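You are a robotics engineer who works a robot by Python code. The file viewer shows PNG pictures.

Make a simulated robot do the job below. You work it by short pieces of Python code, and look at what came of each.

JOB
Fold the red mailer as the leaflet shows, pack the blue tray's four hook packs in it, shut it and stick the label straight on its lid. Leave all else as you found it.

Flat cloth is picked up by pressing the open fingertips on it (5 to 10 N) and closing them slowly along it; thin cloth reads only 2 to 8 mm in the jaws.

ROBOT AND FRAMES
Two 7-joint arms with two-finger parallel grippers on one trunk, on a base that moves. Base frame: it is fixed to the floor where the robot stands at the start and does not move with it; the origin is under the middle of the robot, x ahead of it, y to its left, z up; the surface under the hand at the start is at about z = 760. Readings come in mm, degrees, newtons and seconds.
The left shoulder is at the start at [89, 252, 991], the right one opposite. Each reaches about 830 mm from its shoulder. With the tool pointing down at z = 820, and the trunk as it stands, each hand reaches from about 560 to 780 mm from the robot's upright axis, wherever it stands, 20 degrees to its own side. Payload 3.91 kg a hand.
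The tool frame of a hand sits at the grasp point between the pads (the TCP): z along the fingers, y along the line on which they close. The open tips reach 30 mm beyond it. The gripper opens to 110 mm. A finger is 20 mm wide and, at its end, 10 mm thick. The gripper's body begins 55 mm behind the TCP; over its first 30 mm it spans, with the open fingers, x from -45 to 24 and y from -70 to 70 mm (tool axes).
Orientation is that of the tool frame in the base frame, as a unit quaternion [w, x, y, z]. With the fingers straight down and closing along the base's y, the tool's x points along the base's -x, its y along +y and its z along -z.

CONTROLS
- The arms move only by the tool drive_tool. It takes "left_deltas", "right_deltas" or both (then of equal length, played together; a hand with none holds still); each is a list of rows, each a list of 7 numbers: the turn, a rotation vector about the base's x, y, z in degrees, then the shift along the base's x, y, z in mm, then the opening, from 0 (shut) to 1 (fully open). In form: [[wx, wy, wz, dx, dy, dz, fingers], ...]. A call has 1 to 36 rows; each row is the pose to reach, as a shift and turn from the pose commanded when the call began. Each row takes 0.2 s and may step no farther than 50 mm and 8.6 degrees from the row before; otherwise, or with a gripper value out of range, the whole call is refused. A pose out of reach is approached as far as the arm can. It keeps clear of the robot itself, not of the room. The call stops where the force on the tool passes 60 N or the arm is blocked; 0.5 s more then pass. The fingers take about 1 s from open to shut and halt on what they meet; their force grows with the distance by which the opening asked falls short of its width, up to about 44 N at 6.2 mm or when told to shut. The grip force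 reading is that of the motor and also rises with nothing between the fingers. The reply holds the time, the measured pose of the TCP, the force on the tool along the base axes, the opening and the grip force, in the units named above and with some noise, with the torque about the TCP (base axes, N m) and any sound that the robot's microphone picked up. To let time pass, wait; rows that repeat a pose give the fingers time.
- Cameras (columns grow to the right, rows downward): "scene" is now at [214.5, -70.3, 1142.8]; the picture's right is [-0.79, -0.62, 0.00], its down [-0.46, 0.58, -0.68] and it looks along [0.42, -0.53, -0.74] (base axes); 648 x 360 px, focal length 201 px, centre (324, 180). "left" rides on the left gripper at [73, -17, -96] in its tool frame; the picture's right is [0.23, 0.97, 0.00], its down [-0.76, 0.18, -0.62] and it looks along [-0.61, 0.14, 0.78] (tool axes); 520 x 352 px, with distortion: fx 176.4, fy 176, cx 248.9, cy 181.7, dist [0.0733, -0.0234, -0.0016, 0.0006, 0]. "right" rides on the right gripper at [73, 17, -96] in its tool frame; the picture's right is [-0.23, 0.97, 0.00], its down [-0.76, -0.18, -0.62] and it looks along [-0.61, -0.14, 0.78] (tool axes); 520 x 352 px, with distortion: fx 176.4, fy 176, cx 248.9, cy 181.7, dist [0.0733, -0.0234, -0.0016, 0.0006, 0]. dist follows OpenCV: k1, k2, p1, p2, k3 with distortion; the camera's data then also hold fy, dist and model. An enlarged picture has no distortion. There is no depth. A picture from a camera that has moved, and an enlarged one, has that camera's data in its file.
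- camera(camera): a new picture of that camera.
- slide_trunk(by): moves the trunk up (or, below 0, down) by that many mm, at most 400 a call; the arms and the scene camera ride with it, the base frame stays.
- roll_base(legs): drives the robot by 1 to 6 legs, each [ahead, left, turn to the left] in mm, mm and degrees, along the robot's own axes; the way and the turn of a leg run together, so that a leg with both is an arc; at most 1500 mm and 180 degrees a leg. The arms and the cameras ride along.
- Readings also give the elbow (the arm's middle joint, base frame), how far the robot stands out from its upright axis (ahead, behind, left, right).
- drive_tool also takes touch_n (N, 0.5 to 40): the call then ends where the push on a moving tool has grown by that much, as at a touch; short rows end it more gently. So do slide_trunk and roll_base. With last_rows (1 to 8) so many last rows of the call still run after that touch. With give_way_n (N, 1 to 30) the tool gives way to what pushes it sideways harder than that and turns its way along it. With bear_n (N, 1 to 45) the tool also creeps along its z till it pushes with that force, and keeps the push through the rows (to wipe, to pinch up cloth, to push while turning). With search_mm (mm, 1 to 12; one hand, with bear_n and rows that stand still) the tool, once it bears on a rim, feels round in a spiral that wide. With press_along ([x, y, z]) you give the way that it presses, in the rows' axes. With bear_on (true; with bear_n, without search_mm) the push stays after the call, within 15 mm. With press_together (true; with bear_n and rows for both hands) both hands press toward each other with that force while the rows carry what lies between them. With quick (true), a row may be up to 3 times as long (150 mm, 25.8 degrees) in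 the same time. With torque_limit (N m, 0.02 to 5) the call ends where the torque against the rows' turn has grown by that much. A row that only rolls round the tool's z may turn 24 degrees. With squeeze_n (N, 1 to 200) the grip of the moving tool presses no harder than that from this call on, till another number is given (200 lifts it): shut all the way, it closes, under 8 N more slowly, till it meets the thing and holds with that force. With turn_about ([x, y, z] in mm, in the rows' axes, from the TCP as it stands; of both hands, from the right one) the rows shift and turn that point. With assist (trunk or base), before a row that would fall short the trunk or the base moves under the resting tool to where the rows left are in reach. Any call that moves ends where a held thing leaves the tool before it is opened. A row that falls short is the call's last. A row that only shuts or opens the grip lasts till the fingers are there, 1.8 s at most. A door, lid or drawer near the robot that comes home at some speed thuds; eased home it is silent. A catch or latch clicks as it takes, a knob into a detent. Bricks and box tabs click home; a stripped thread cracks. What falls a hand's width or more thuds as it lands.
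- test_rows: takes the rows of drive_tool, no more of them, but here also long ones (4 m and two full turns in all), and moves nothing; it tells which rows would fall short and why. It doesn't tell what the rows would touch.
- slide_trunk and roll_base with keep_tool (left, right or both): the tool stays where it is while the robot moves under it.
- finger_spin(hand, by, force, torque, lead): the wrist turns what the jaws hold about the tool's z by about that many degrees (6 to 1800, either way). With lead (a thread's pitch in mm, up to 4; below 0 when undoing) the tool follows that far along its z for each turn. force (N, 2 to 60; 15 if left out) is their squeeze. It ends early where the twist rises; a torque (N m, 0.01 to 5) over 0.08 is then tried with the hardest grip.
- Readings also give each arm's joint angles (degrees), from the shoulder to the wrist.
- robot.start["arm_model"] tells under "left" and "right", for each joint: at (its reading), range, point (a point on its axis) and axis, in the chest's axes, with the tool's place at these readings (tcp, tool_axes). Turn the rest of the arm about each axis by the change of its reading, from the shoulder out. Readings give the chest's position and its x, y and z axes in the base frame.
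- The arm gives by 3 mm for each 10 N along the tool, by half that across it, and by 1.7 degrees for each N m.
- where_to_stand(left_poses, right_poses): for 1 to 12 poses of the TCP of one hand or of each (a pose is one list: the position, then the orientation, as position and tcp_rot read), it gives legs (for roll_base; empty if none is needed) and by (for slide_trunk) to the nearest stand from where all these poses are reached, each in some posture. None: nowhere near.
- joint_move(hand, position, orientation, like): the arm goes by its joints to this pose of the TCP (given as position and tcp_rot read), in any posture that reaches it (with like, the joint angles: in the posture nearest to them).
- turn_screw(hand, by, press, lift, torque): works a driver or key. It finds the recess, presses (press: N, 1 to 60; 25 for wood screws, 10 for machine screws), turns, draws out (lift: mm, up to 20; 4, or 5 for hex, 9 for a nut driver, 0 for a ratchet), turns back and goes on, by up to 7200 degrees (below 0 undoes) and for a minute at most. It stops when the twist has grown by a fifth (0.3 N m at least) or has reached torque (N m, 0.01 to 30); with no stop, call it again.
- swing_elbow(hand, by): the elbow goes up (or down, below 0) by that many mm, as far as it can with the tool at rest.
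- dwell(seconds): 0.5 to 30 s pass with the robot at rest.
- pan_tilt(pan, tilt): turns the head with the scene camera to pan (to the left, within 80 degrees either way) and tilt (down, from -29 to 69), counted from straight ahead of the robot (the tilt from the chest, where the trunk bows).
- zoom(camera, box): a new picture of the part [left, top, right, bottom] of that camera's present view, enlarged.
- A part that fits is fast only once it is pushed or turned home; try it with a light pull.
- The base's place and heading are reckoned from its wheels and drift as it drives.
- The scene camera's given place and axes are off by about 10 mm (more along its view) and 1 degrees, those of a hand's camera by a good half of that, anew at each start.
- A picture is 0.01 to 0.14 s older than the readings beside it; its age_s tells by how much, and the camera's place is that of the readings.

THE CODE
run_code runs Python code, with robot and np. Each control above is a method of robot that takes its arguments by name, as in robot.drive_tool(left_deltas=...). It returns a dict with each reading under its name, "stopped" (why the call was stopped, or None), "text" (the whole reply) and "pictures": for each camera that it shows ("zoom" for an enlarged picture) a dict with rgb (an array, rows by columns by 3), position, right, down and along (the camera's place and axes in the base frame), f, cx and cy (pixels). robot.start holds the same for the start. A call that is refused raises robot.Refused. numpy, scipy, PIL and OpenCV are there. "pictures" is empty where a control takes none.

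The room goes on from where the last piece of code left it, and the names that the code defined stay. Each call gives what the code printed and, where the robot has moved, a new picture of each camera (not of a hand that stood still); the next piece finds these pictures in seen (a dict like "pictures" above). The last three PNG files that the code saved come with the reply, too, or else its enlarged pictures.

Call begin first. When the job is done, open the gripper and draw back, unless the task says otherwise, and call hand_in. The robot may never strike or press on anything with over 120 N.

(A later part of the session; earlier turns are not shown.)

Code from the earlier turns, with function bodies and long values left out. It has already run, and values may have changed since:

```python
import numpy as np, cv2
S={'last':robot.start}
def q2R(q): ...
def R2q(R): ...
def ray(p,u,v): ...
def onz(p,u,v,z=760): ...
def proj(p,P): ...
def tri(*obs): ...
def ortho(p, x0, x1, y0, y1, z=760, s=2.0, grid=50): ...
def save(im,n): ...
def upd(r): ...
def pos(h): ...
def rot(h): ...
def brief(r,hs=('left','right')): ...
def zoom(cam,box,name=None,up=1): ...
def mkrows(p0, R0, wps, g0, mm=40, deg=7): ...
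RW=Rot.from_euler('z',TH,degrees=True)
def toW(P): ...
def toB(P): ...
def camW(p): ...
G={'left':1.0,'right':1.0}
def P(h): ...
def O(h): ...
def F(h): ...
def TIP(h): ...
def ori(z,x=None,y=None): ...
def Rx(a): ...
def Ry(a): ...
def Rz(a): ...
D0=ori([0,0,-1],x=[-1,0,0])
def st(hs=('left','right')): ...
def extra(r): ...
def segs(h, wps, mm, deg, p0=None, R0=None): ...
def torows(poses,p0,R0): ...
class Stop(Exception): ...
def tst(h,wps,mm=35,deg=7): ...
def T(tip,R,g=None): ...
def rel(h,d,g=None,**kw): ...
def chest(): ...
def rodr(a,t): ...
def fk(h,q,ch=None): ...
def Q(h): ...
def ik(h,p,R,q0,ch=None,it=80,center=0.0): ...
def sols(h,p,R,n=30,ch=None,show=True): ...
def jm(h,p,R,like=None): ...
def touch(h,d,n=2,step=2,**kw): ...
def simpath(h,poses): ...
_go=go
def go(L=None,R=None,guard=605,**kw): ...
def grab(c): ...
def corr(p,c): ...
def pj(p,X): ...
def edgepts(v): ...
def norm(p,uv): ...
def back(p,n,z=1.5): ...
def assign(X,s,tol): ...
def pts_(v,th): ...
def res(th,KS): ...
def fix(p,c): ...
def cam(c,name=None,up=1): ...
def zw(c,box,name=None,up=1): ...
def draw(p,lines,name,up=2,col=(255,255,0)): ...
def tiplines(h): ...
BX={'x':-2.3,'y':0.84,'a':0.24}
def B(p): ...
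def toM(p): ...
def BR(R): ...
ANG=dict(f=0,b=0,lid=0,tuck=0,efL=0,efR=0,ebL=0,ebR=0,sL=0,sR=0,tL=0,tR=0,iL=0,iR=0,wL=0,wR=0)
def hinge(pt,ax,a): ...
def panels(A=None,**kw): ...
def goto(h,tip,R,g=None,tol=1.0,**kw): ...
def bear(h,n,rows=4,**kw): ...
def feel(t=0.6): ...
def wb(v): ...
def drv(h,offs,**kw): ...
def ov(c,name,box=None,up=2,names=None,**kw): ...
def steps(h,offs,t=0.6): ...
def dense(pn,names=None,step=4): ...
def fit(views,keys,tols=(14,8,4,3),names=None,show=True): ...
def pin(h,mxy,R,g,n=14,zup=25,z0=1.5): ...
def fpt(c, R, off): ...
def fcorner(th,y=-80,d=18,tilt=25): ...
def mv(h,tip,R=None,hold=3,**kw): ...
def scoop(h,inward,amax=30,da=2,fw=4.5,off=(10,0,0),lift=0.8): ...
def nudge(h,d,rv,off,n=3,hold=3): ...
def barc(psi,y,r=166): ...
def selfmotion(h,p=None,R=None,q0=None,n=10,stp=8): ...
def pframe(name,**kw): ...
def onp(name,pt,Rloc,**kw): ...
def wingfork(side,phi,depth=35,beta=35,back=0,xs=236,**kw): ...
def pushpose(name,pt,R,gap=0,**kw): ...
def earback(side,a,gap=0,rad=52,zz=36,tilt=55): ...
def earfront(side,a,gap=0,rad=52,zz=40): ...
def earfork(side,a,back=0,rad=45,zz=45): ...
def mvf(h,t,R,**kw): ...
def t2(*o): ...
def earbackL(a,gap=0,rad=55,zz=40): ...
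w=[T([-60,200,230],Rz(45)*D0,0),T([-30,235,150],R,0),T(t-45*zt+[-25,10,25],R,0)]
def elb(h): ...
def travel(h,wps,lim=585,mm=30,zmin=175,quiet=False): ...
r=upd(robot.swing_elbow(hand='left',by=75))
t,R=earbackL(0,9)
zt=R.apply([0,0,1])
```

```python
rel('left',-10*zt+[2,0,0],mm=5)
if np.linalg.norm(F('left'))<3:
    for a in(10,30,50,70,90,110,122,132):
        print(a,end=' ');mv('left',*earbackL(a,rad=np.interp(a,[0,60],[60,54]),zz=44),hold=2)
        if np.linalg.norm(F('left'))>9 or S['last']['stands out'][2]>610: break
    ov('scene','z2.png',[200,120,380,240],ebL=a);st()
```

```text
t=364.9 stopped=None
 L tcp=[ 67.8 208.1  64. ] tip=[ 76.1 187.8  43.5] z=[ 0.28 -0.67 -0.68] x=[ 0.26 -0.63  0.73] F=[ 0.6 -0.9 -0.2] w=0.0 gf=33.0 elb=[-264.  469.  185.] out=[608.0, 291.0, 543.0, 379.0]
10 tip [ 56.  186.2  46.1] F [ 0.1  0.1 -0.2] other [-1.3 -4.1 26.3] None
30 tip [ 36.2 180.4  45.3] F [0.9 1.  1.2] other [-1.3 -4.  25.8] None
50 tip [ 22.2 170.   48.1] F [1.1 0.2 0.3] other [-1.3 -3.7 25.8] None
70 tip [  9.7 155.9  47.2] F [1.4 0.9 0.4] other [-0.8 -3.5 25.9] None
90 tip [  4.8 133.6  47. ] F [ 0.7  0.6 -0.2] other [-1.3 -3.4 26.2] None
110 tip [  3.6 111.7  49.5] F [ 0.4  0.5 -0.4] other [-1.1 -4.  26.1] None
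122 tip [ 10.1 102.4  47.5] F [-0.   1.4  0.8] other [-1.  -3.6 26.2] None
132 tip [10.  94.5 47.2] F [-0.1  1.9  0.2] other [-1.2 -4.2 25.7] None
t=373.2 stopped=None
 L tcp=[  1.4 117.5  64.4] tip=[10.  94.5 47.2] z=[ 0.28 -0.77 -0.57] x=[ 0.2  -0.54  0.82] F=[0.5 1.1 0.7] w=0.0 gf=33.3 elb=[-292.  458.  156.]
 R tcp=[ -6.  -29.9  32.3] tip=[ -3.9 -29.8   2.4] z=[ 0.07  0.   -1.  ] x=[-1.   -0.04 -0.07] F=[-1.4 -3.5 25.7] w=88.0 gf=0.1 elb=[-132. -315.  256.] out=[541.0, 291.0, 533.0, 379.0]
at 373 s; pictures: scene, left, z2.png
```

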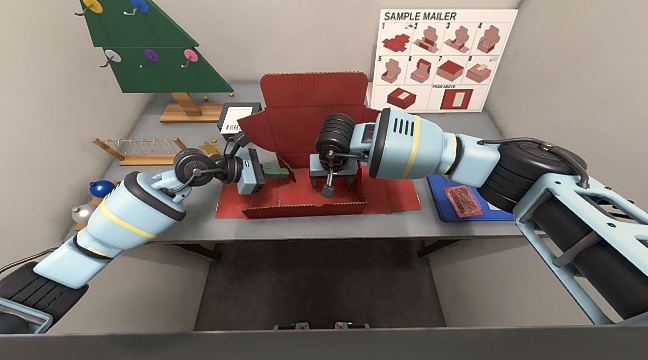

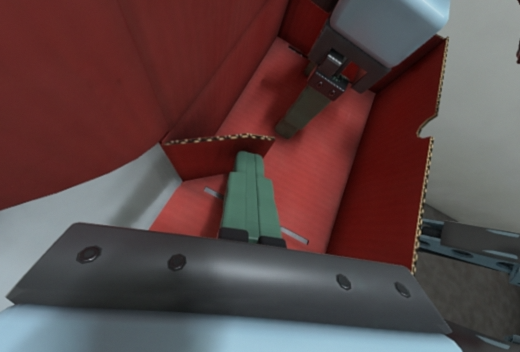

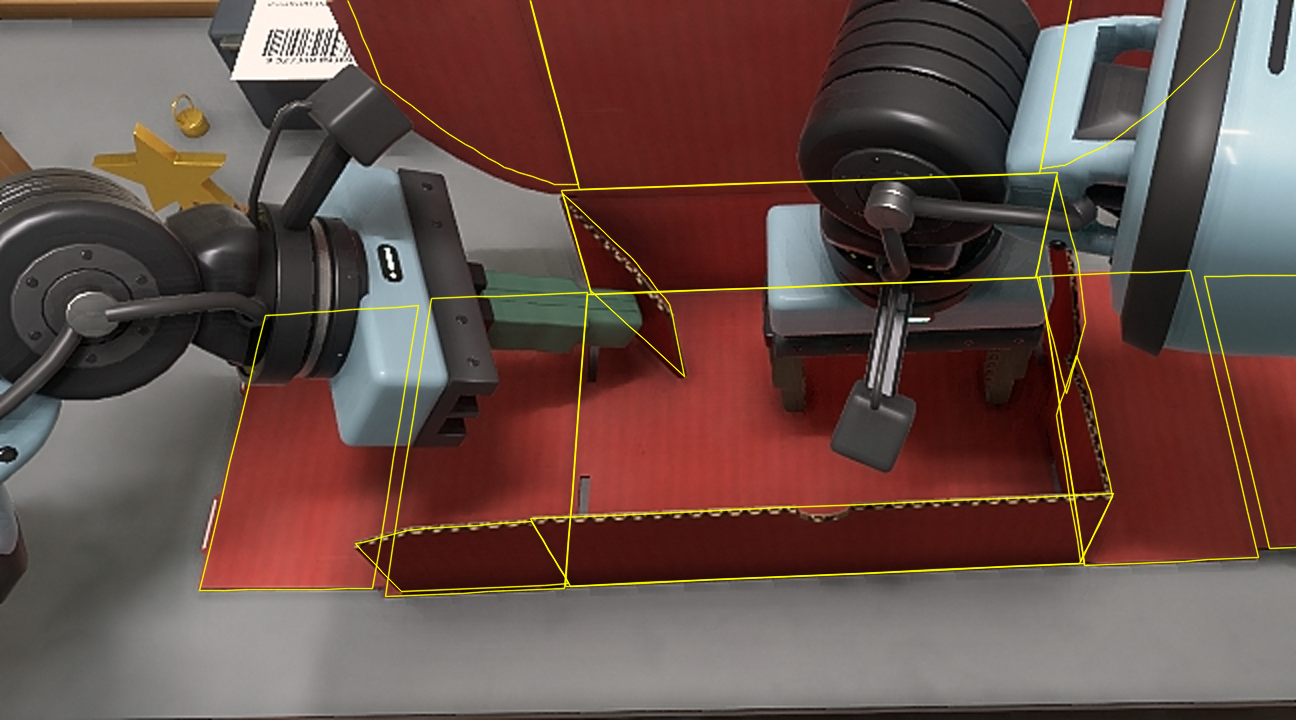

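```python
R=O('left')
go(L=[T(earbackL(112,rad=54,zz=46)[0],R,0),T(earbackL(88,rad=54,zz=48)[0],R,0),T(B([15,150,70]),R,0)],mm=10,quiet=True)
ANG.update(ebL=88)
t,R=earfork('L',0,60)
travel('left',[T(B([0,165,120]),Rx(-20)*R,0),T(t,R,0.25)],lim=595)
go(L=[T(*earfork('L',0),0.25)],mm=10,quiet=True);go(L=[(None,None,0.03)]*4)
for a in(15,35,55,75,95,115,127,135):
    print(a,end=' ');mvf('left',*earfork('L',a),hold=2,deg=5)
    if np.linalg.norm(F('left'))>12: break
ov('left','z1.png',[100,60,400,260],efL=a-2);st()
```

```text
t=378.9 stopped=None
 L tcp=[-106.5  167.2  138. ] tip=[-106.5  167.1  108. ] z=[ 0. -0. -1.] x=[ 0.04 -1.    0.  ] F=[-0.6  0.   0.5] w=27.2 gf=0.1 elb=[-195.  454.  258.] out=[533.0, 290.0, 524.0, 379.0]
t=381.8 stopped=None
 L tcp=[-102.9  163.2   74.9] tip=[-103.1  163.6   44.9] z=[-0.    0.01 -1.  ] x=[ 0.03 -1.   -0.01] F=[-0.9  0.8  0.1] w=3.2 gf=2.8 elb=[-201.  456.  245.] out=[532.0, 291.0, 520.0, 380.0]
15 tip [-93.9 164.1  45.1] F [-0.9 -2.5 -0.2] other [-1.3 -2.8 26.7] None
35 tip [-77.1 158.2  47.1] F [-1.4 -1.  -2. ] other [-1.1 -3.  25.7] None
55 tip [-69.  149.1  47. ] F [1.3 0.4 1.3] other [-1.3 -3.5 26.5] None
75 tip [-57.5 131.8  43.7] F [-1.   1.8  0.8] other [-1.  -3.5 26.4] None
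95 tip [-58.8 120.3  48.1] F [-0.9 -0.2 -1.6] other [-0.9 -3.1 26.2] None
115 tip [-62.6 103.3  45. ] F [0.6 1.2 1.6] other [-0.6 -3.3 26. ] None
127 tip [-66.1  94.3  45.9] F [-0.4  2.5 -0.8] other [-0.6 -3.4 26.2] None
135 tip [-70.   87.9  46.1] F [0.1 1.8 0.6] other [-0.9 -3.2 26.3] None
t=391.8 stopped=None
 L tcp=[-70.   87.8  76.1] tip=[-70.   87.9  46.1] z=[ 0.  0. -1.] x=[-0.73  0.68  0.  ] F=[ 0.4  0.3 -0.2] w=2.8 gf=1.3 elb=[-143.  385.  282.]
 R tcp=[ -6.  -29.8  32.3] tip=[ -3.8 -29.6   2.4] z=[ 0.07  0.   -1.  ] x=[-1.   -0.04 -0.07] F=[-1.7 -3.  25.3] w=88.0 gf=0.4 elb=[-131. -313.  254.] out=[533.0, 291.0, 443.0, 380.0]
at 392 s; pictures: scene, left, z1.png
```

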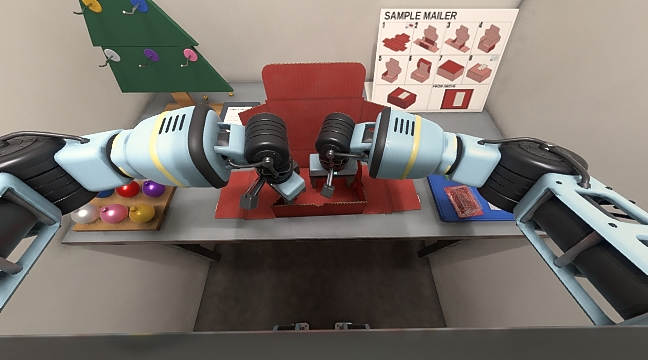

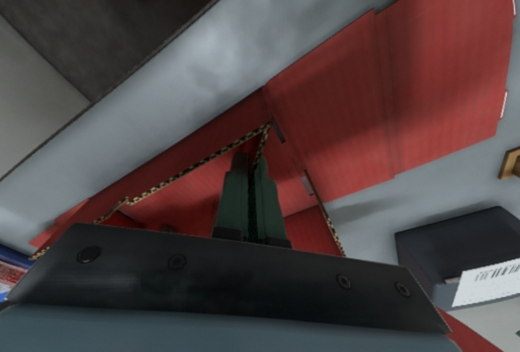

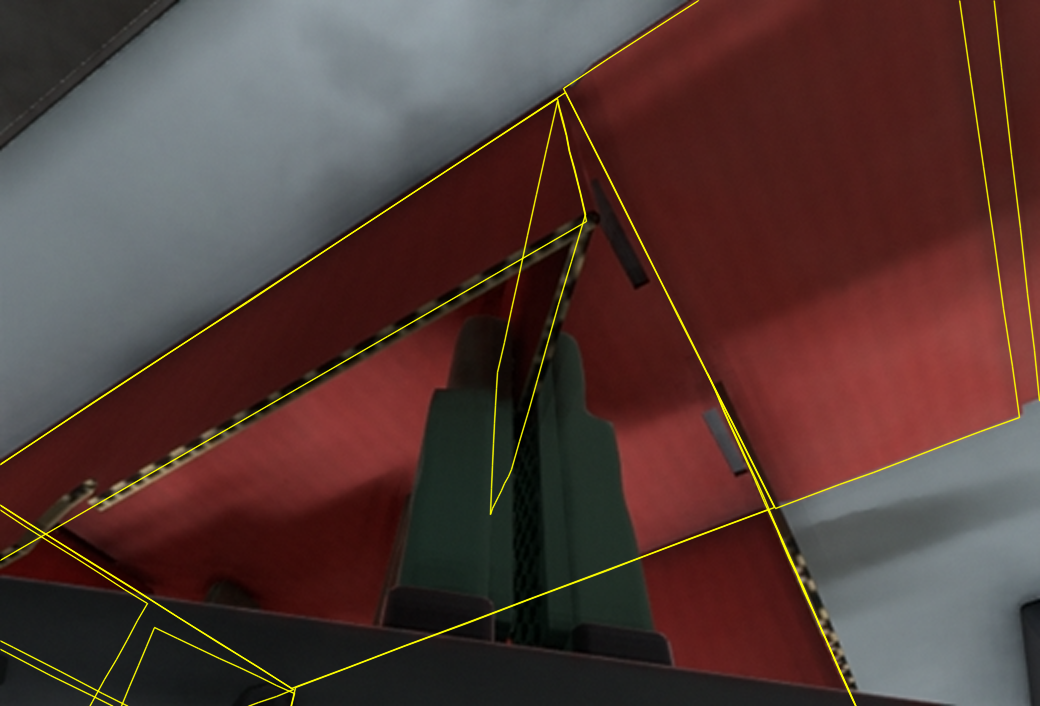

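```python
go(L=[(None,None,0.18)]*3,ok=True,quiet=True)
go(L=[T(*earfork('L',a),0.18) for a in(120,105,90)],mm=10,deg=6,ok=True,quiet=True)
go(L=[T(*earfork('L',90,70),0.18)],mm=12,quiet=True)
go(L=[T(B([-40,215,130]),BR(D0),1)])
ANG.update(efL=90)
z=zw('scene',[180,30,470,255]);pl=cam('left');fit([z,pl],['x','y','a','b'],tols=(8,4))
ov('left','z3.png',[0,0,400,270]);ov('scene','z2.png',[230,120,440,240]);
```

```text
t=397.9 stopped=None
 L tcp=[-66.5 219.8 160.9] tip=[-66.4 219.7 130.9] z=[ 0. -0. -1.] x=[-1.   -0.03 -0.  ] F=[-0.4  0.5  0.6] w=110.0 gf=0.0 elb=[-206.  494.  322.] out=[533.0, 290.0, 561.0, 379.0]
{'x': -19.6, 'y': 8.7, 'a': 2.0, 'b': 85.6} n 1532 med 0.36
at 398 s; pictures: scene, left, z3.png, z2.png
```

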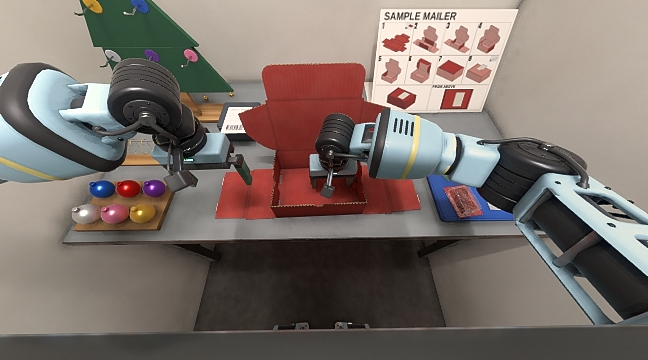

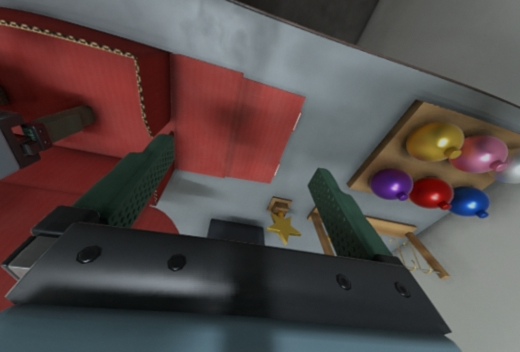

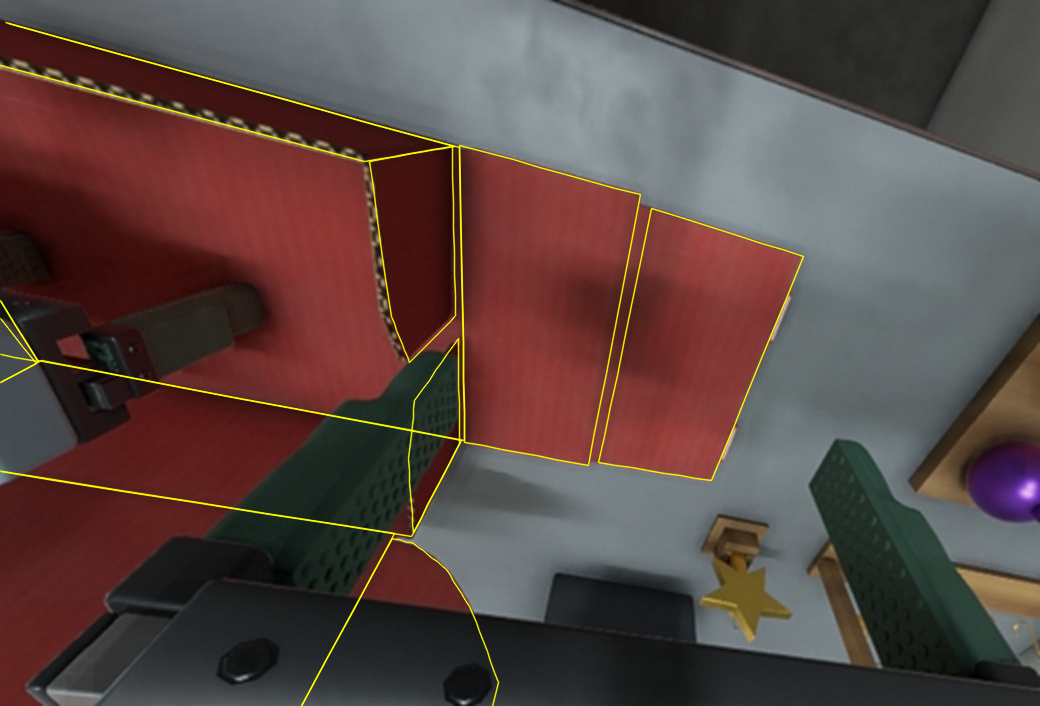

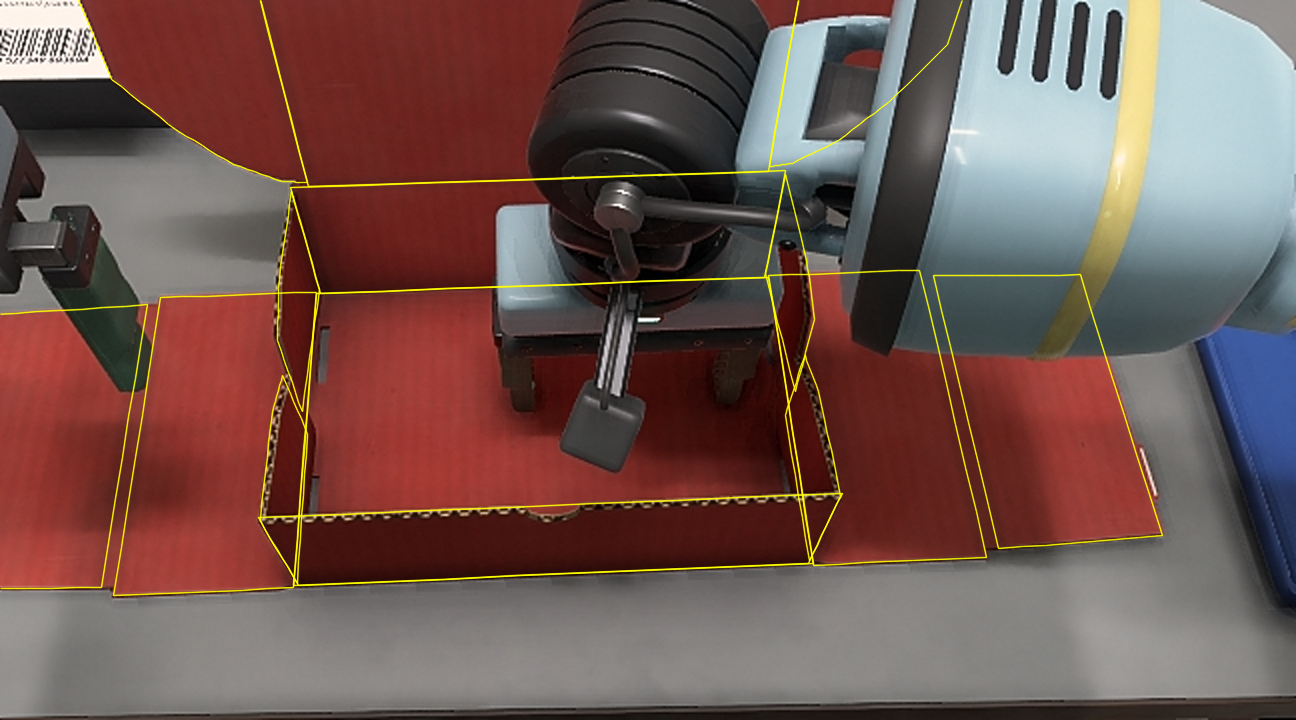

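```python
def sidepose(side,y,z,tau,w,which='outer',x=0):
    # pad tip edge of the outer or inner finger at M(x,s*y,z)
    s=1 if side=='L' else -1;R=BR(Rx(-s*tau)*D0)
    off=[0,s*w/2*(1 if which=='outer' else -1),0]
    return fpt(B([x,s*y,z]),R,off),R,w/110
def chain(A,g,r):
    a=np.radians(A);t=np.radians(A+g/2);i=np.radians(A+g)
    return np.array([117.5,0.8])+79.8*np.array([np.cos(a),np.sin(a)])+6.2*np.array([np.cos(t),np.sin(t)])+r*np.array([np.cos(i),np.sin(i)])
w=[T(*sidepose('L',288,50,2.5,110)),T(*sidepose('L',288,7,2.5,110))]
test=w+[T(*sidepose('L',275,14,40,110)),T(*sidepose('L',*chain(15,30,62),40,30)),T(*sidepose('L',*chain(50,30,60),30,30)),T(*sidepose('L',*chain(90,30,60),15,30))]
tst('left',test)
q=Q('left')
for p_,R_,g_ in test:
    q,e,m,el=ik('left',p_,R_,q);print(np.round(q),round(e),round(m),el)
```

```text
left every row is in reach
[  93.   50.  -80.  109. -105.   85. -121.] 0 30 [-217.7  493.9  293.5]
[  90.   49.  -82.  106. -109.   81. -122.] 0 34 [-219.6  488.7  276.3]
[  78.   63.  -69.  101.  -73.   58. -155.] 0 17 [-290.7  540.2  280.8]
[  81.   64.  -68.  104.  -72.   60. -152.] 0 20 [-291.7  544.2  291.4]
[  93.   56.  -71.  111.  -84.   70. -127.] 0 33 [-237.4  514.7  306.7]
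[ 103.   34.  -78.  107.  -95.   83. -107.] 0 32 [-149.4  416.8  319.2]
at 398 s; pictures: scene
```

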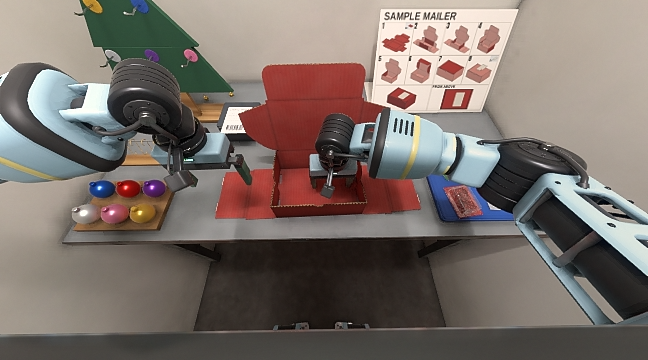

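```python
def catch(h,side):
    s=1 if side=='L' else -1;k=h[0].upper();off=[0,s*55,0]
    t,R,g=sidepose(side,288,50,2.5,110);travel(h,[T(t,R,g)],quiet=True)
    t,R,g=sidepose(side,288,7,2.5,110);goto(h,t,R,g)
    touch(h,[0,0,-12],2,1.2,quiet=True)
    c=toM(TIP(h)+O(h).apply(off));print(c)
    d=Rz(BX['a']).apply([0,-s,0]);L=abs(c[1])-280.6+2.2
    drv(h,[d*L*i/6 for i in range(1,7)]+[d*L]*3,bear_n=2,press_along=[0,0,-1]);feel()
    print(toM(TIP(h)+O(h).apply(off)))
r=upd(robot.swing_elbow(hand='left',by=-45));extra(r)
catch('left','L')
ov('left','z1.png',[240,110,400,220])
```

```text
t=401.7 stopped=None
 L tcp=[-28.6 242.2  39.1] tip=[-28.6 240.9   9.1] z=[-0.   -0.04 -1.  ] x=[-1.   -0.03  0.  ] F=[-0.4  0.2  0.4] w=110.0 gf=0.0 elb=[-231.  484.  241.] out=[533.0, 291.0, 554.0, 380.0]
  >> stopped in row 8 (left hand): the force on the tool changed by as much as was asked; the commanded pose now lies on the row's line, as far along as the tool got
t=403.7 stopped=stopped in row 8 (left hand): the force on the tool changed by as much as was asked; the commanded pose now lies on the row's line, as far along as the tool got
 L tcp=[-29.6 241.5  32.6] tip=[-29.6 240.2   2.6] z=[-0.   -0.04 -1.  ] x=[-1.   -0.04  0.  ] F=[ 1.3 -0.   0.7] w=110.0 gf=0.2 elb=[-232.  481.  240.] out=[533.0, 291.0, 553.0, 380.0]
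[ -1.8 286.7   0.3]
t=405.7 stopped=None
 L tcp=[-29.3 235.3  32.4] tip=[-29.3 234.3   2.4] z=[-0.   -0.04 -1.  ] x=[-1.   -0.04  0.  ] F=[-0.2  4.4  3.3] w=110.0 gf=0.1 elb=[-225.  479.  236.] out=[532.0, 291.0, 549.0, 380.0]
FL [-1.1  4.8  4. ] FR [-0.4 -0.9 25.1]
[ -1.9 280.7   0.4]
at 406 s; pictures: scene, left, z1.png
```

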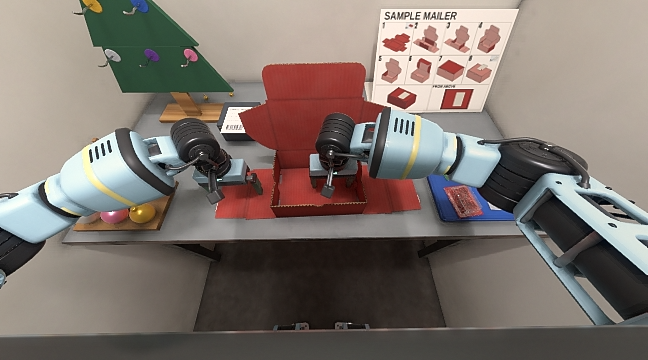

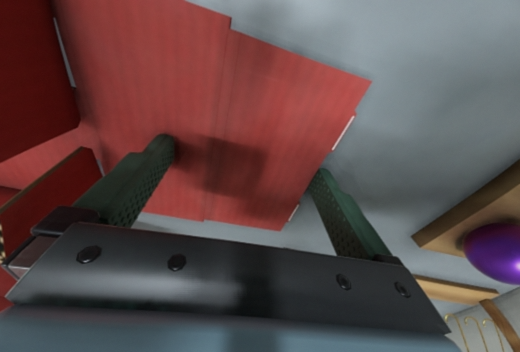

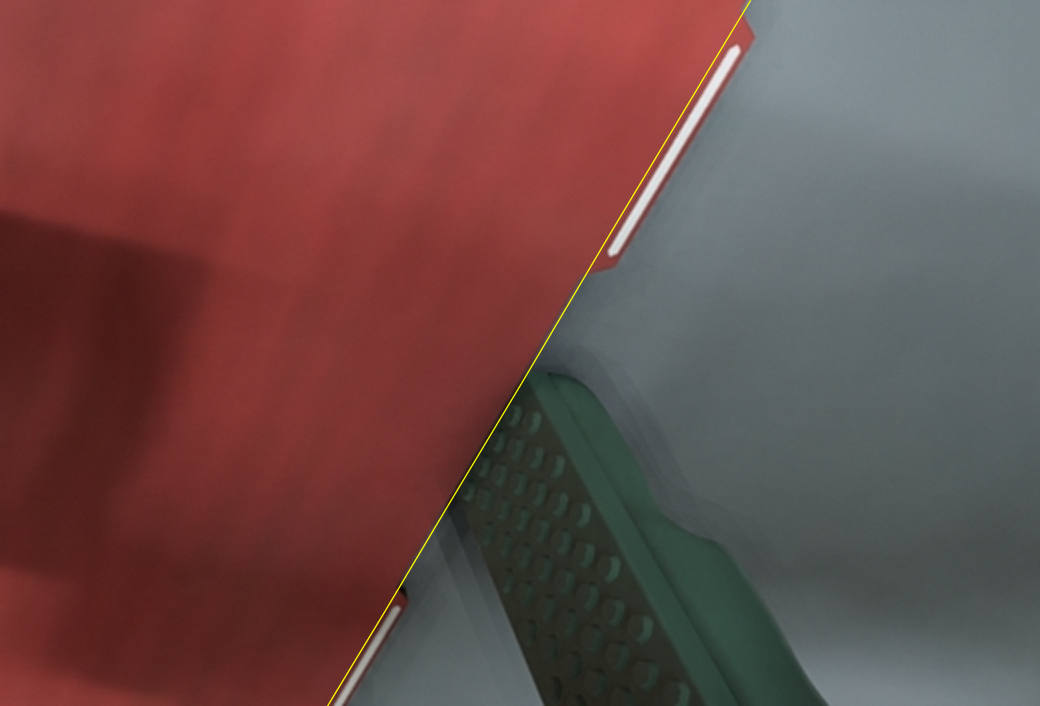

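```python
def scoopside(h,side):
    s=1 if side=='L' else -1;off=[0,s*55,0];Rm=Rz(BX['a']);ims=[]
    for dy,dz,da,n in[(0.5,2.2,3,3)]*4+[(1.8,2.5,9,4)]*3:
        nudge(h,Rm.apply([0,-s*dy,dz]),Rm.apply([-s*da,0,0]),off,n=n,hold=2)
        if np.linalg.norm(F(h))>14 or max(S['last']['stands out'][2:])>610: break
    st((h,))
scoopside('left','L')
zw('left',[200,80,400,220],'z1.png',2);
```

```text
c [ -1.4 280.    1.6] F [ 1.9  6.8 -0.5] other [-1.8 -2.7 26. ] None
c [ -2.1 280.2   3.6] F [-0.3  6.7 -0.5] other [-1.  -3.3 25.6] None
c [ -1.6 280.2   5.4] F [-0.2  6.5  0.4] other [-0.4 -2.7 26.2] None
c [ -2.1 279.8   8.3] F [-1.7  7.8  0.3] other [-0.9 -3.  25.4] None
c [ -2.3 279.9   9.6] F [-2.2  9.6  0.5] other [-0.5 -3.  25.5] None
c [ -2.1 279.8  13.3] F [-1.4 10.8  1.1] other [ 0.2 -3.7 25.7] None
c [ -1.5 278.6  16.5] F [-1.6 11.6  1.5] other [-0.3 -3.7 26.1] None
t=414.7 stopped=None
 L tcp=[-30.  264.1  74.8] tip=[-29.1 244.9  51.8] z=[ 0.03 -0.64 -0.77] x=[-1.   -0.05 -0.  ] F=[-1.5 12.   1.4] w=110.0 gf=0.3 elb=[-304.  535.  250.] out=[533.0, 291.0, 609.0, 380.0]
at 415 s; pictures: scene, left, z1.png
```

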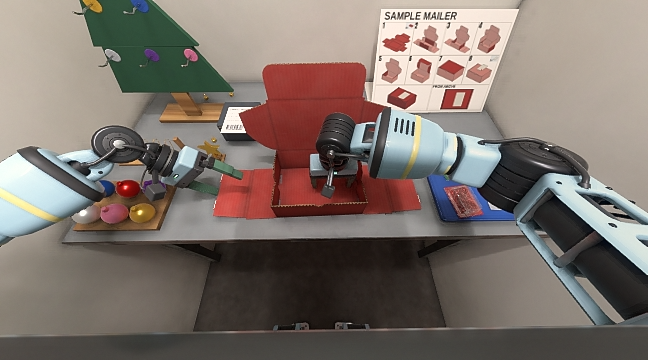

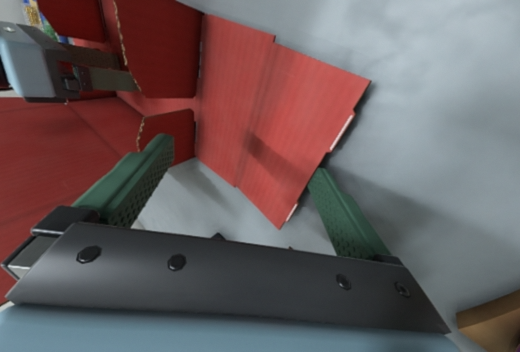

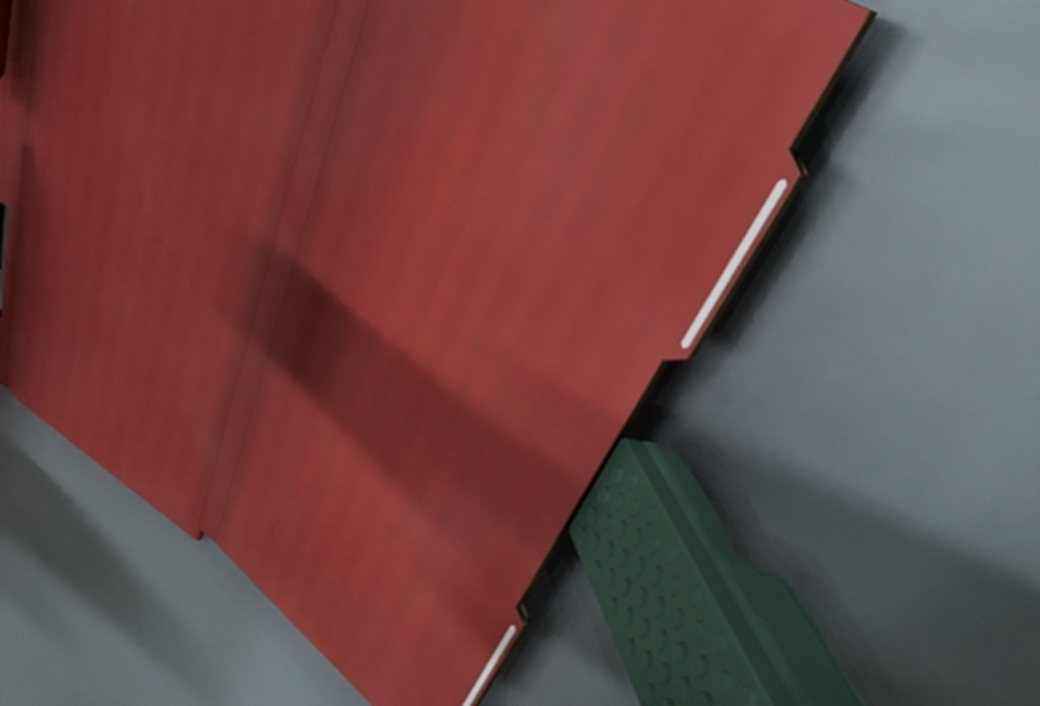

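```python
def smv(h,side,y,z,tau,w,which='outer',**kw):
    t,R,g=sidepose(side,y,z,tau,w,which);s=1 if side=='L' else -1
    ps=segs(h,[T(t,R,g)],kw.pop('mm',6),kw.pop('deg',4));ps+=[ps[-1]]*kw.pop('hold',2)
    r=upd(robot.drive_tool(**{h+'_deltas':torows(ps,P(h),O(h))},**kw));extra(r);G[h]=g
    o='left' if h=='right' else 'right';wd=r[h+'_width']
    c=toM(TIP(h)+O(h).apply([0,s*wd/2*(1 if which=='outer' else -1),0]))
    print('c',c,'w',wd,'gf',r[h+'_finger_force'],'F',RW.inv().apply(r.get(h+'_mean force',r[h+'_force'])),'other',RW.inv().apply(r.get(o+'_mean force',r[o+'_force'])),r['stopped'],r['stands out'][2:],round(elb(h)[2]))
    return r
r=upd(robot.swing_elbow(hand='left',by=-25));extra(r)
for y,z_ in[(278,23),(274,30),(267,36),(259,43),(250,51)]:
    smv('left','L',y,z_,40,110)
    if np.linalg.norm(F('left'))>18 or F('left')[1]<0.3: break
zw('left',[200,80,400,220],'z1.png',2);
```

```text
c [ -0.9 277.9  22.5] w 110.0 gf 0.2 F [-1.7 11.7  1.9] other [-0.7 -3.4 25.8] None [601.0, 380.0] 226
c [ -0.8 273.9  30.6] w 110.0 gf 0.4 F [-3.9 13.5  4.4] other [-0.3 -4.5 25.4] None [600.0, 380.0] 227
c [  0.  268.7  36.8] w 110.0 gf 0.6 F [-1.4 15.9  6.4] other [-0.8 -6.6 26.1] None [599.0, 380.0] 230
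c [ -0.3 263.9  45.8] w 110.0 gf 0.4 F [-3.9 22.4 12.7] other [-0.5 -8.9 25.7] None [598.0, 380.0] 230
at 419 s; pictures: scene, left, z1.png
```

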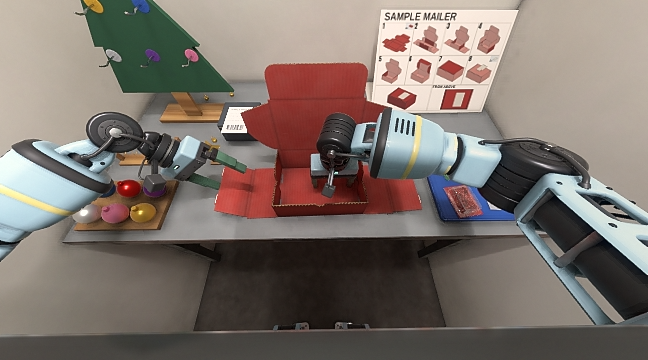

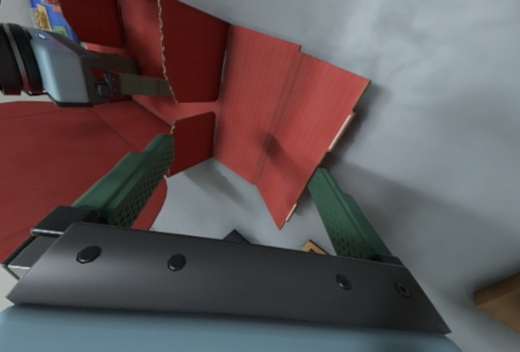

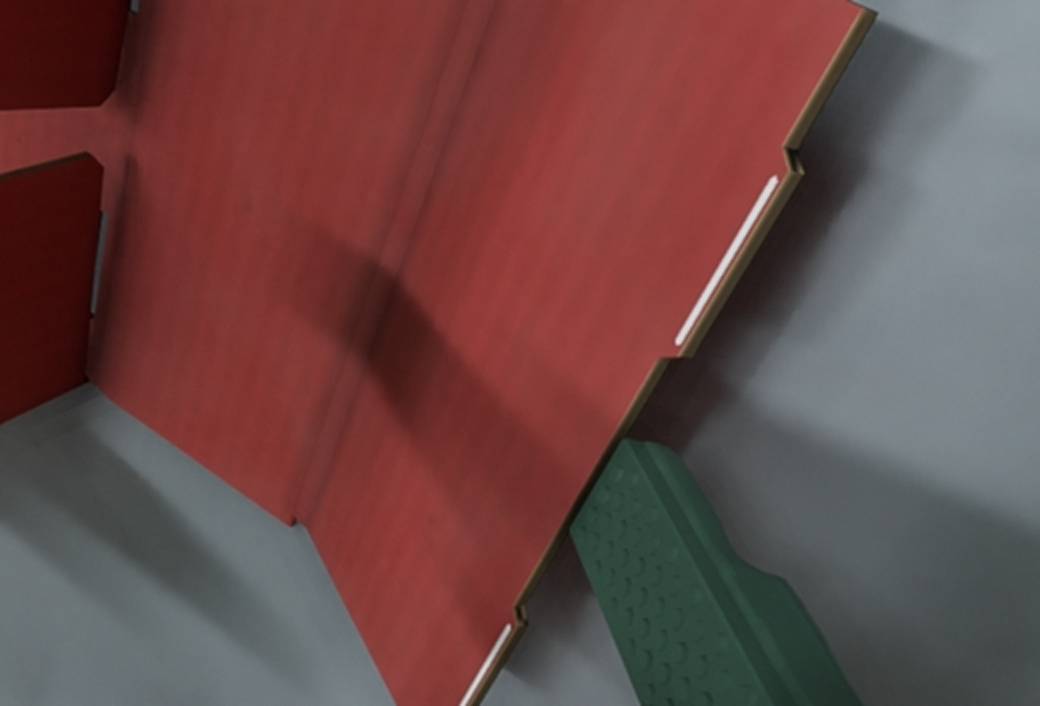

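```python
def cpos(h,side,which='outer'):
    s=1 if side=='L' else -1;wd=S['last'][h+'_width']
    c=toM(TIP(h)+O(h).apply([0,s*wd/2*(1 if which=='outer' else -1),0]));return np.array([s*c[1],c[2]])
def fside(h,side):
    s=1 if side=='L' else -1;r=S['last'];f=Rz(-BX['a']).apply(RW.inv().apply(r.get(h+'_mean force',r[h+'_force'])));return np.array([s*f[1],f[2]])
def swingT(h,side,gs,taus,fr=9,C=(200,0.8)):
    s=1 if side=='L' else -1;Rm=Rz(BX['a']);C=np.array(C)
    for g1,tau in zip(gs,taus):
        c=cpos(h,side)-C;rho=np.linalg.norm(c);u=c/rho;f=fside(h,side);frad=f@u;ft=f@np.array([u[1],-u[0]])
        print('gam %.0f rho %.1f frad %.1f M %.0f'%(np.degrees(np.arctan2(u[1],u[0])),rho,frad,ft*rho),end=' | ')
        if frad<2.5: print('hold lost');return False
        rho2=rho+np.clip((frad-fr)/4.0,-1.5,3)
        d=rho2*np.array([np.cos(np.radians(g1)),np.sin(np.radians(g1))])-c
        zt=Rm.inv().apply(O(h).apply([0,0,1]));t0=np.degrees(np.arctan2(-s*zt[1],-zt[2]))
        nudge(h,Rm.apply([0,s*d[0],d[1]]),Rm.apply([-s*(tau-t0),0,0]),[0,s*55,0],n=3,hold=3)
    return True
swingT('left','L',[36,41,47,53,59,65],[40,36,31,26,22,18])
zw('left',[200,80,400,220],'z1.png',2);
```

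```text
gam 35 rho 78.1 frad 25.8 M 201 | c [  1.  263.4  45.6] F [-4.  18.7 11.4] other [-0.7 -8.  25.6] None
gam 35 rho 77.6 frad 22.0 M 124 | c [  1.2 255.3  55.1] F [-0.5 11.3  8.2] other [-1.  -7.1 25.7] None
gam 45 rho 77.5 frad 13.8 M 160 | c [  1.9 252.5  57.7] F [-1.  10.   7.9] other [-1.  -7.4 25.9] None
gam 47 rho 77.4 frad 12.7 M 156 | c [  0.6 245.6  63.9] F [0.1 7.5 7.1] other [-0.5 -6.9 26.1] None
gam 54 rho 77.9 frad 10.1 M 151 | c [  2.7 241.1  68. ] F [-1.7  6.7  7.5] other [-0.7 -6.7 25.7] None
gam 59 rho 78.8 frad 9.9 M 141 | c [  1.  233.2  72.3] F [-0.9  6.7 10. ] other [-0.5 -6.8 26.3] None
at 427 s; pictures: scene, left, z1.png
```

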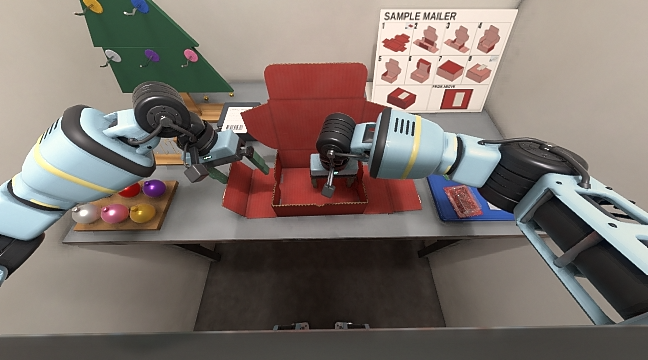

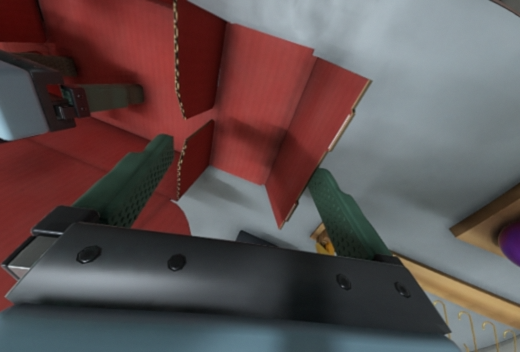

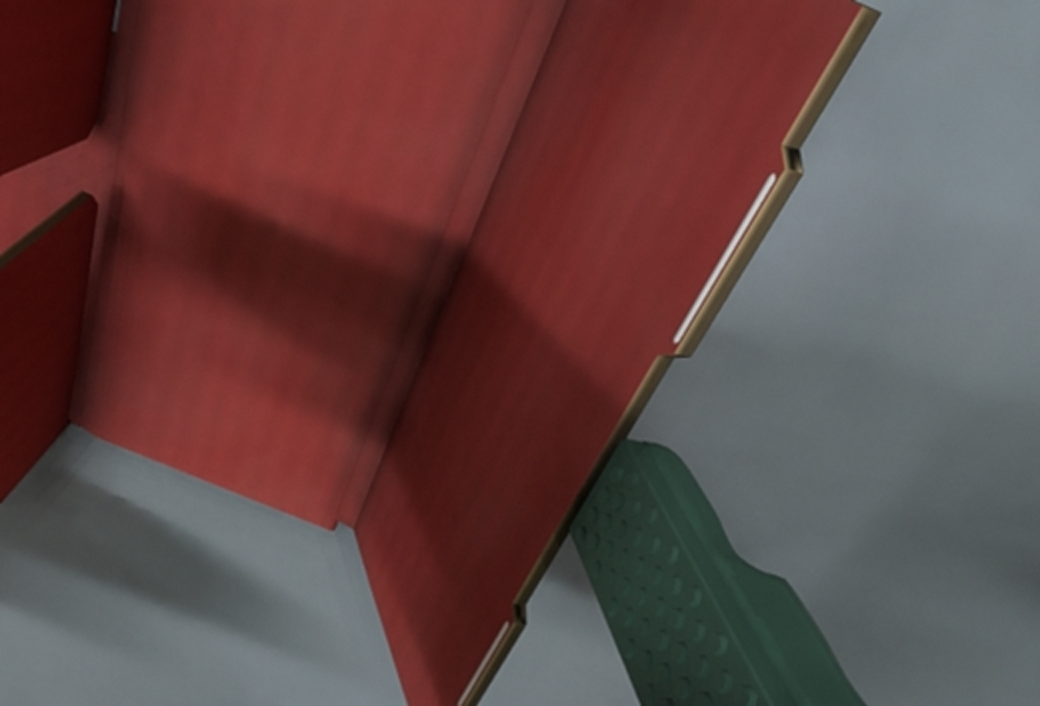

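```python
swingT('left','L',[56,47,39],[22,28,34],fr=6)
rel('left',Rz(BX['a']).apply([0,14,6]),mm=4,quiet=True)
rel('left',Rz(BX['a']).apply([0,8,10]),mm=6)
ANG.update(iL=28,tL=3)
z=zw('scene',[180,30,470,255]);pl=cam('left');fit([z,pl],['x','y','a','b','iL','sL'],tols=(10,6,4));draw(pl,panels().values(),'z1.png');ov('scene','z2.png',[190,130,350,230]);
```

```text
gam 65 rho 78.8 frad 11.9 M 146 | c [  1.  242.8  65.4] F [-0.7  4.   4.9] other [-1.  -6.6 26.2] None
gam 56 rho 77.5 frad 6.3 M 46 | c [  1.1 252.7  56.7] F [-0.6  5.1  4.7] other [-1.  -6.6 25.9] None
gam 47 rho 76.9 frad 6.9 M 39 | c [  1.  259.4  49.6] F [-0.5  5.8  4.3] other [-1.1 -6.9 26.1] None
t=433.5 stopped=None
 L tcp=[-29.1 261.1 120.6] tip=[-28.5 244.   96. ] z=[ 0.02 -0.57 -0.82] x=[-1.   -0.03 -0.  ] F=[ 0.3 -0.4  0.5] w=110.0 gf=0.2 elb=[-295.  525.  244.] out=[533.0, 291.0, 602.0, 381.0]
{'x': -18.2, 'y': 5.4, 'a': 1.6, 'b': 85.6, 'iL': 28.4, 'sL': 0.3} n 1359 med 0.42
at 434 s; pictures: scene, left, z1.png, z2.png
```

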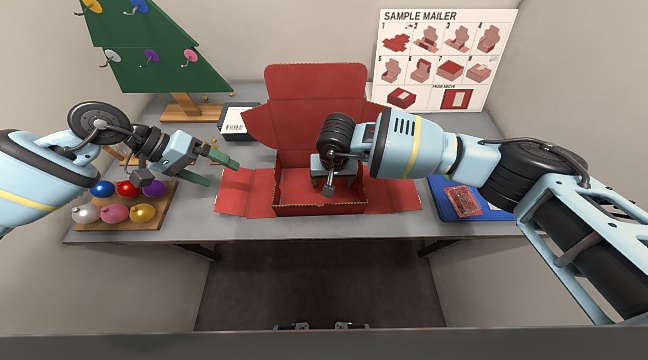

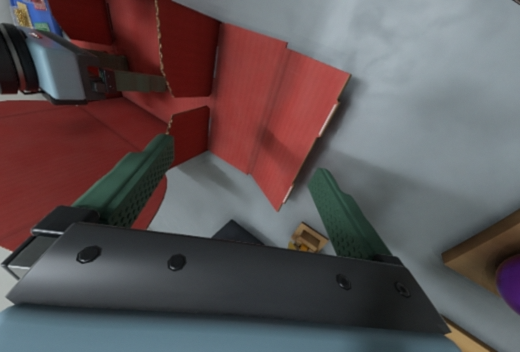

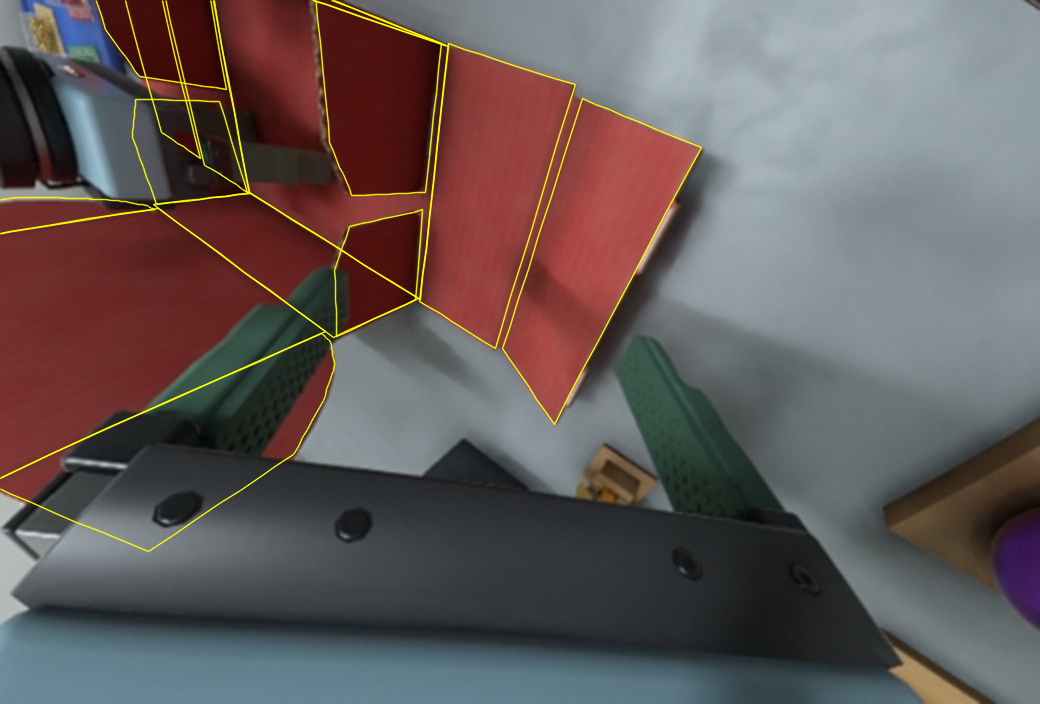

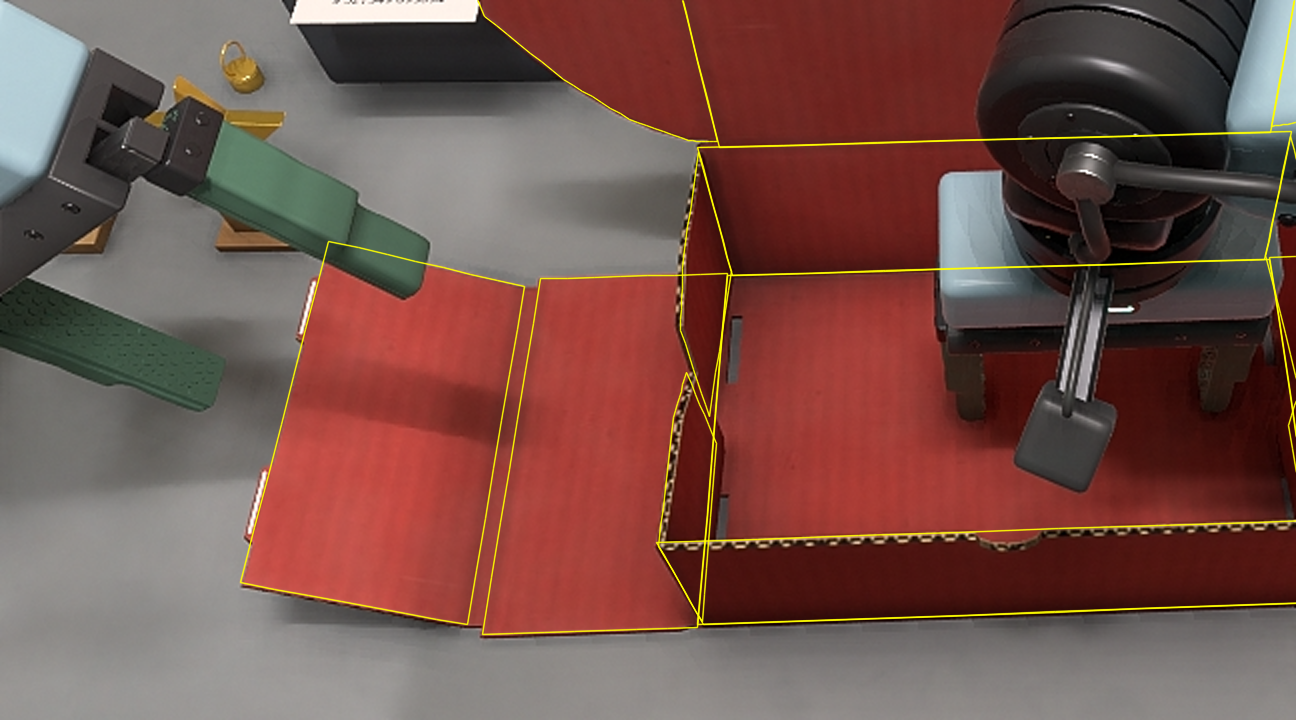

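```python
def pushside(side,A,g,tau,w,r=60):
    s=1 if side=='L' else -1;th=A+g;n=np.array([np.sin(np.radians(th)),-np.cos(np.radians(th))])
    if th<90-tau: c=chain(A,g,77)+0.8*n-(77-r)*np.array([np.sin(np.radians(tau)),np.cos(np.radians(tau))])
    else: c=chain(A,g,r)+0.3*n
    t,R,_=sidepose(side,c[0],c[1],tau,w+19,'inner');return t,R,w/110
def pmv(h,side,t,R,g,**kw):
    ps=segs(h,[T(t,R,g)],kw.pop('mm',8),kw.pop('deg',4));ps+=[ps[-1]]*kw.pop('hold',2)
    r=upd(robot.drive_tool(**{h+'_deltas':torows(ps,P(h),O(h))},**kw));extra(r);G[h]=g
    o='left' if h=='right' else 'right'
    print('in',cpos(h,side,'inner'),'out',cpos(h,side),'gf',r[h+'_finger_force'],'F',fside(h,side),'other',RW.inv().apply(r.get(o+'_mean force',r[o+'_force'])),r['stopped'],r['stands out'][2:],round(elb(h)[2]))
    return r
t,R,g=pushside('L',0,31,25,0)
travel('left',[T(t+[0,10,70],R,0)],lim=600,quiet=True);go(L=[(None,None,0)]*3,quiet=True,guard=615)
go(L=[T(t+[0,14,0],R,0)],mm=12,guard=615)
for A,g in[(0,33),(8,38),(18,42),(30,46),(45,47),(60,47),(75,47),(86,47)]:
    print(A,g,end=' ');pmv('left','L',*pushside('L',A,g,np.interp(A,[0,30,90],[25,25,15]),0))
    if np.linalg.norm(F('left'))>12: break
ov('scene','z2.png',[190,110,350,230],sL=A,tL=g/2,iL=g/2);ov('left','z1.png',sL=A,tL=g/2,iL=g/2);
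```

```text
t=438.0 stopped=None
 L tcp=[-26.6 304.   51.6] tip=[-26.3 291.3  24.4] z=[ 0.01 -0.42 -0.91] x=[-1.   -0.02  0.  ] F=[-0.6 -0.7  0. ] w=0.2 gf=34.0 elb=[-310.  506.  199.] out=[533.0, 291.0, 581.0, 381.0]
0 33 in [270.5  22.6] out [270.7  22.5] gf 34.1 F [1.  0.4] other [-1.5 -6.2 26.6] None [575.0, 381.0] 195
8 38 in [255.8  50.9] out [256.   50.8] gf 33.9 F [0.4 0.1] other [-1.  -5.8 26.6] None [574.0, 381.0] 196
18 42 in [238.9  76.4] out [239.   76.3] gf 34.2 F [ 0.4 -0.7] other [-0.9 -5.7 26.5] None [569.0, 381.0] 198
30 46 in [213.7 100.3] out [213.9 100.2] gf 33.7 F [ 1.  -0.5] other [-1.3 -5.7 26.4] None [556.0, 381.0] 194
45 47 in [182.9 119.6] out [183.  119.5] gf 33.6 F [1.  0.4] other [-0.7 -5.9 26.1] None [536.0, 381.0] 202
60 47 in [151.4 130.8] out [151.6 130.8] gf 34.2 F [1.1 0.3] other [-1.5 -5.8 26.6] None [515.0, 381.0] 210
75 47 in [113.7 131.5] out [113.9 131.5] gf 33.7 F [0.1 0.7] other [-0.2 -5.8 26.2] None [490.0, 381.0] 220
86 47 in [ 90.7 129.4] out [ 90.9 129.3] gf 33.9 F [0.7 1.1] other [-0.8 -5.8 26.7] None [467.0, 381.0] 224
at 449 s; pictures: scene, left, z2.png, z1.png
```

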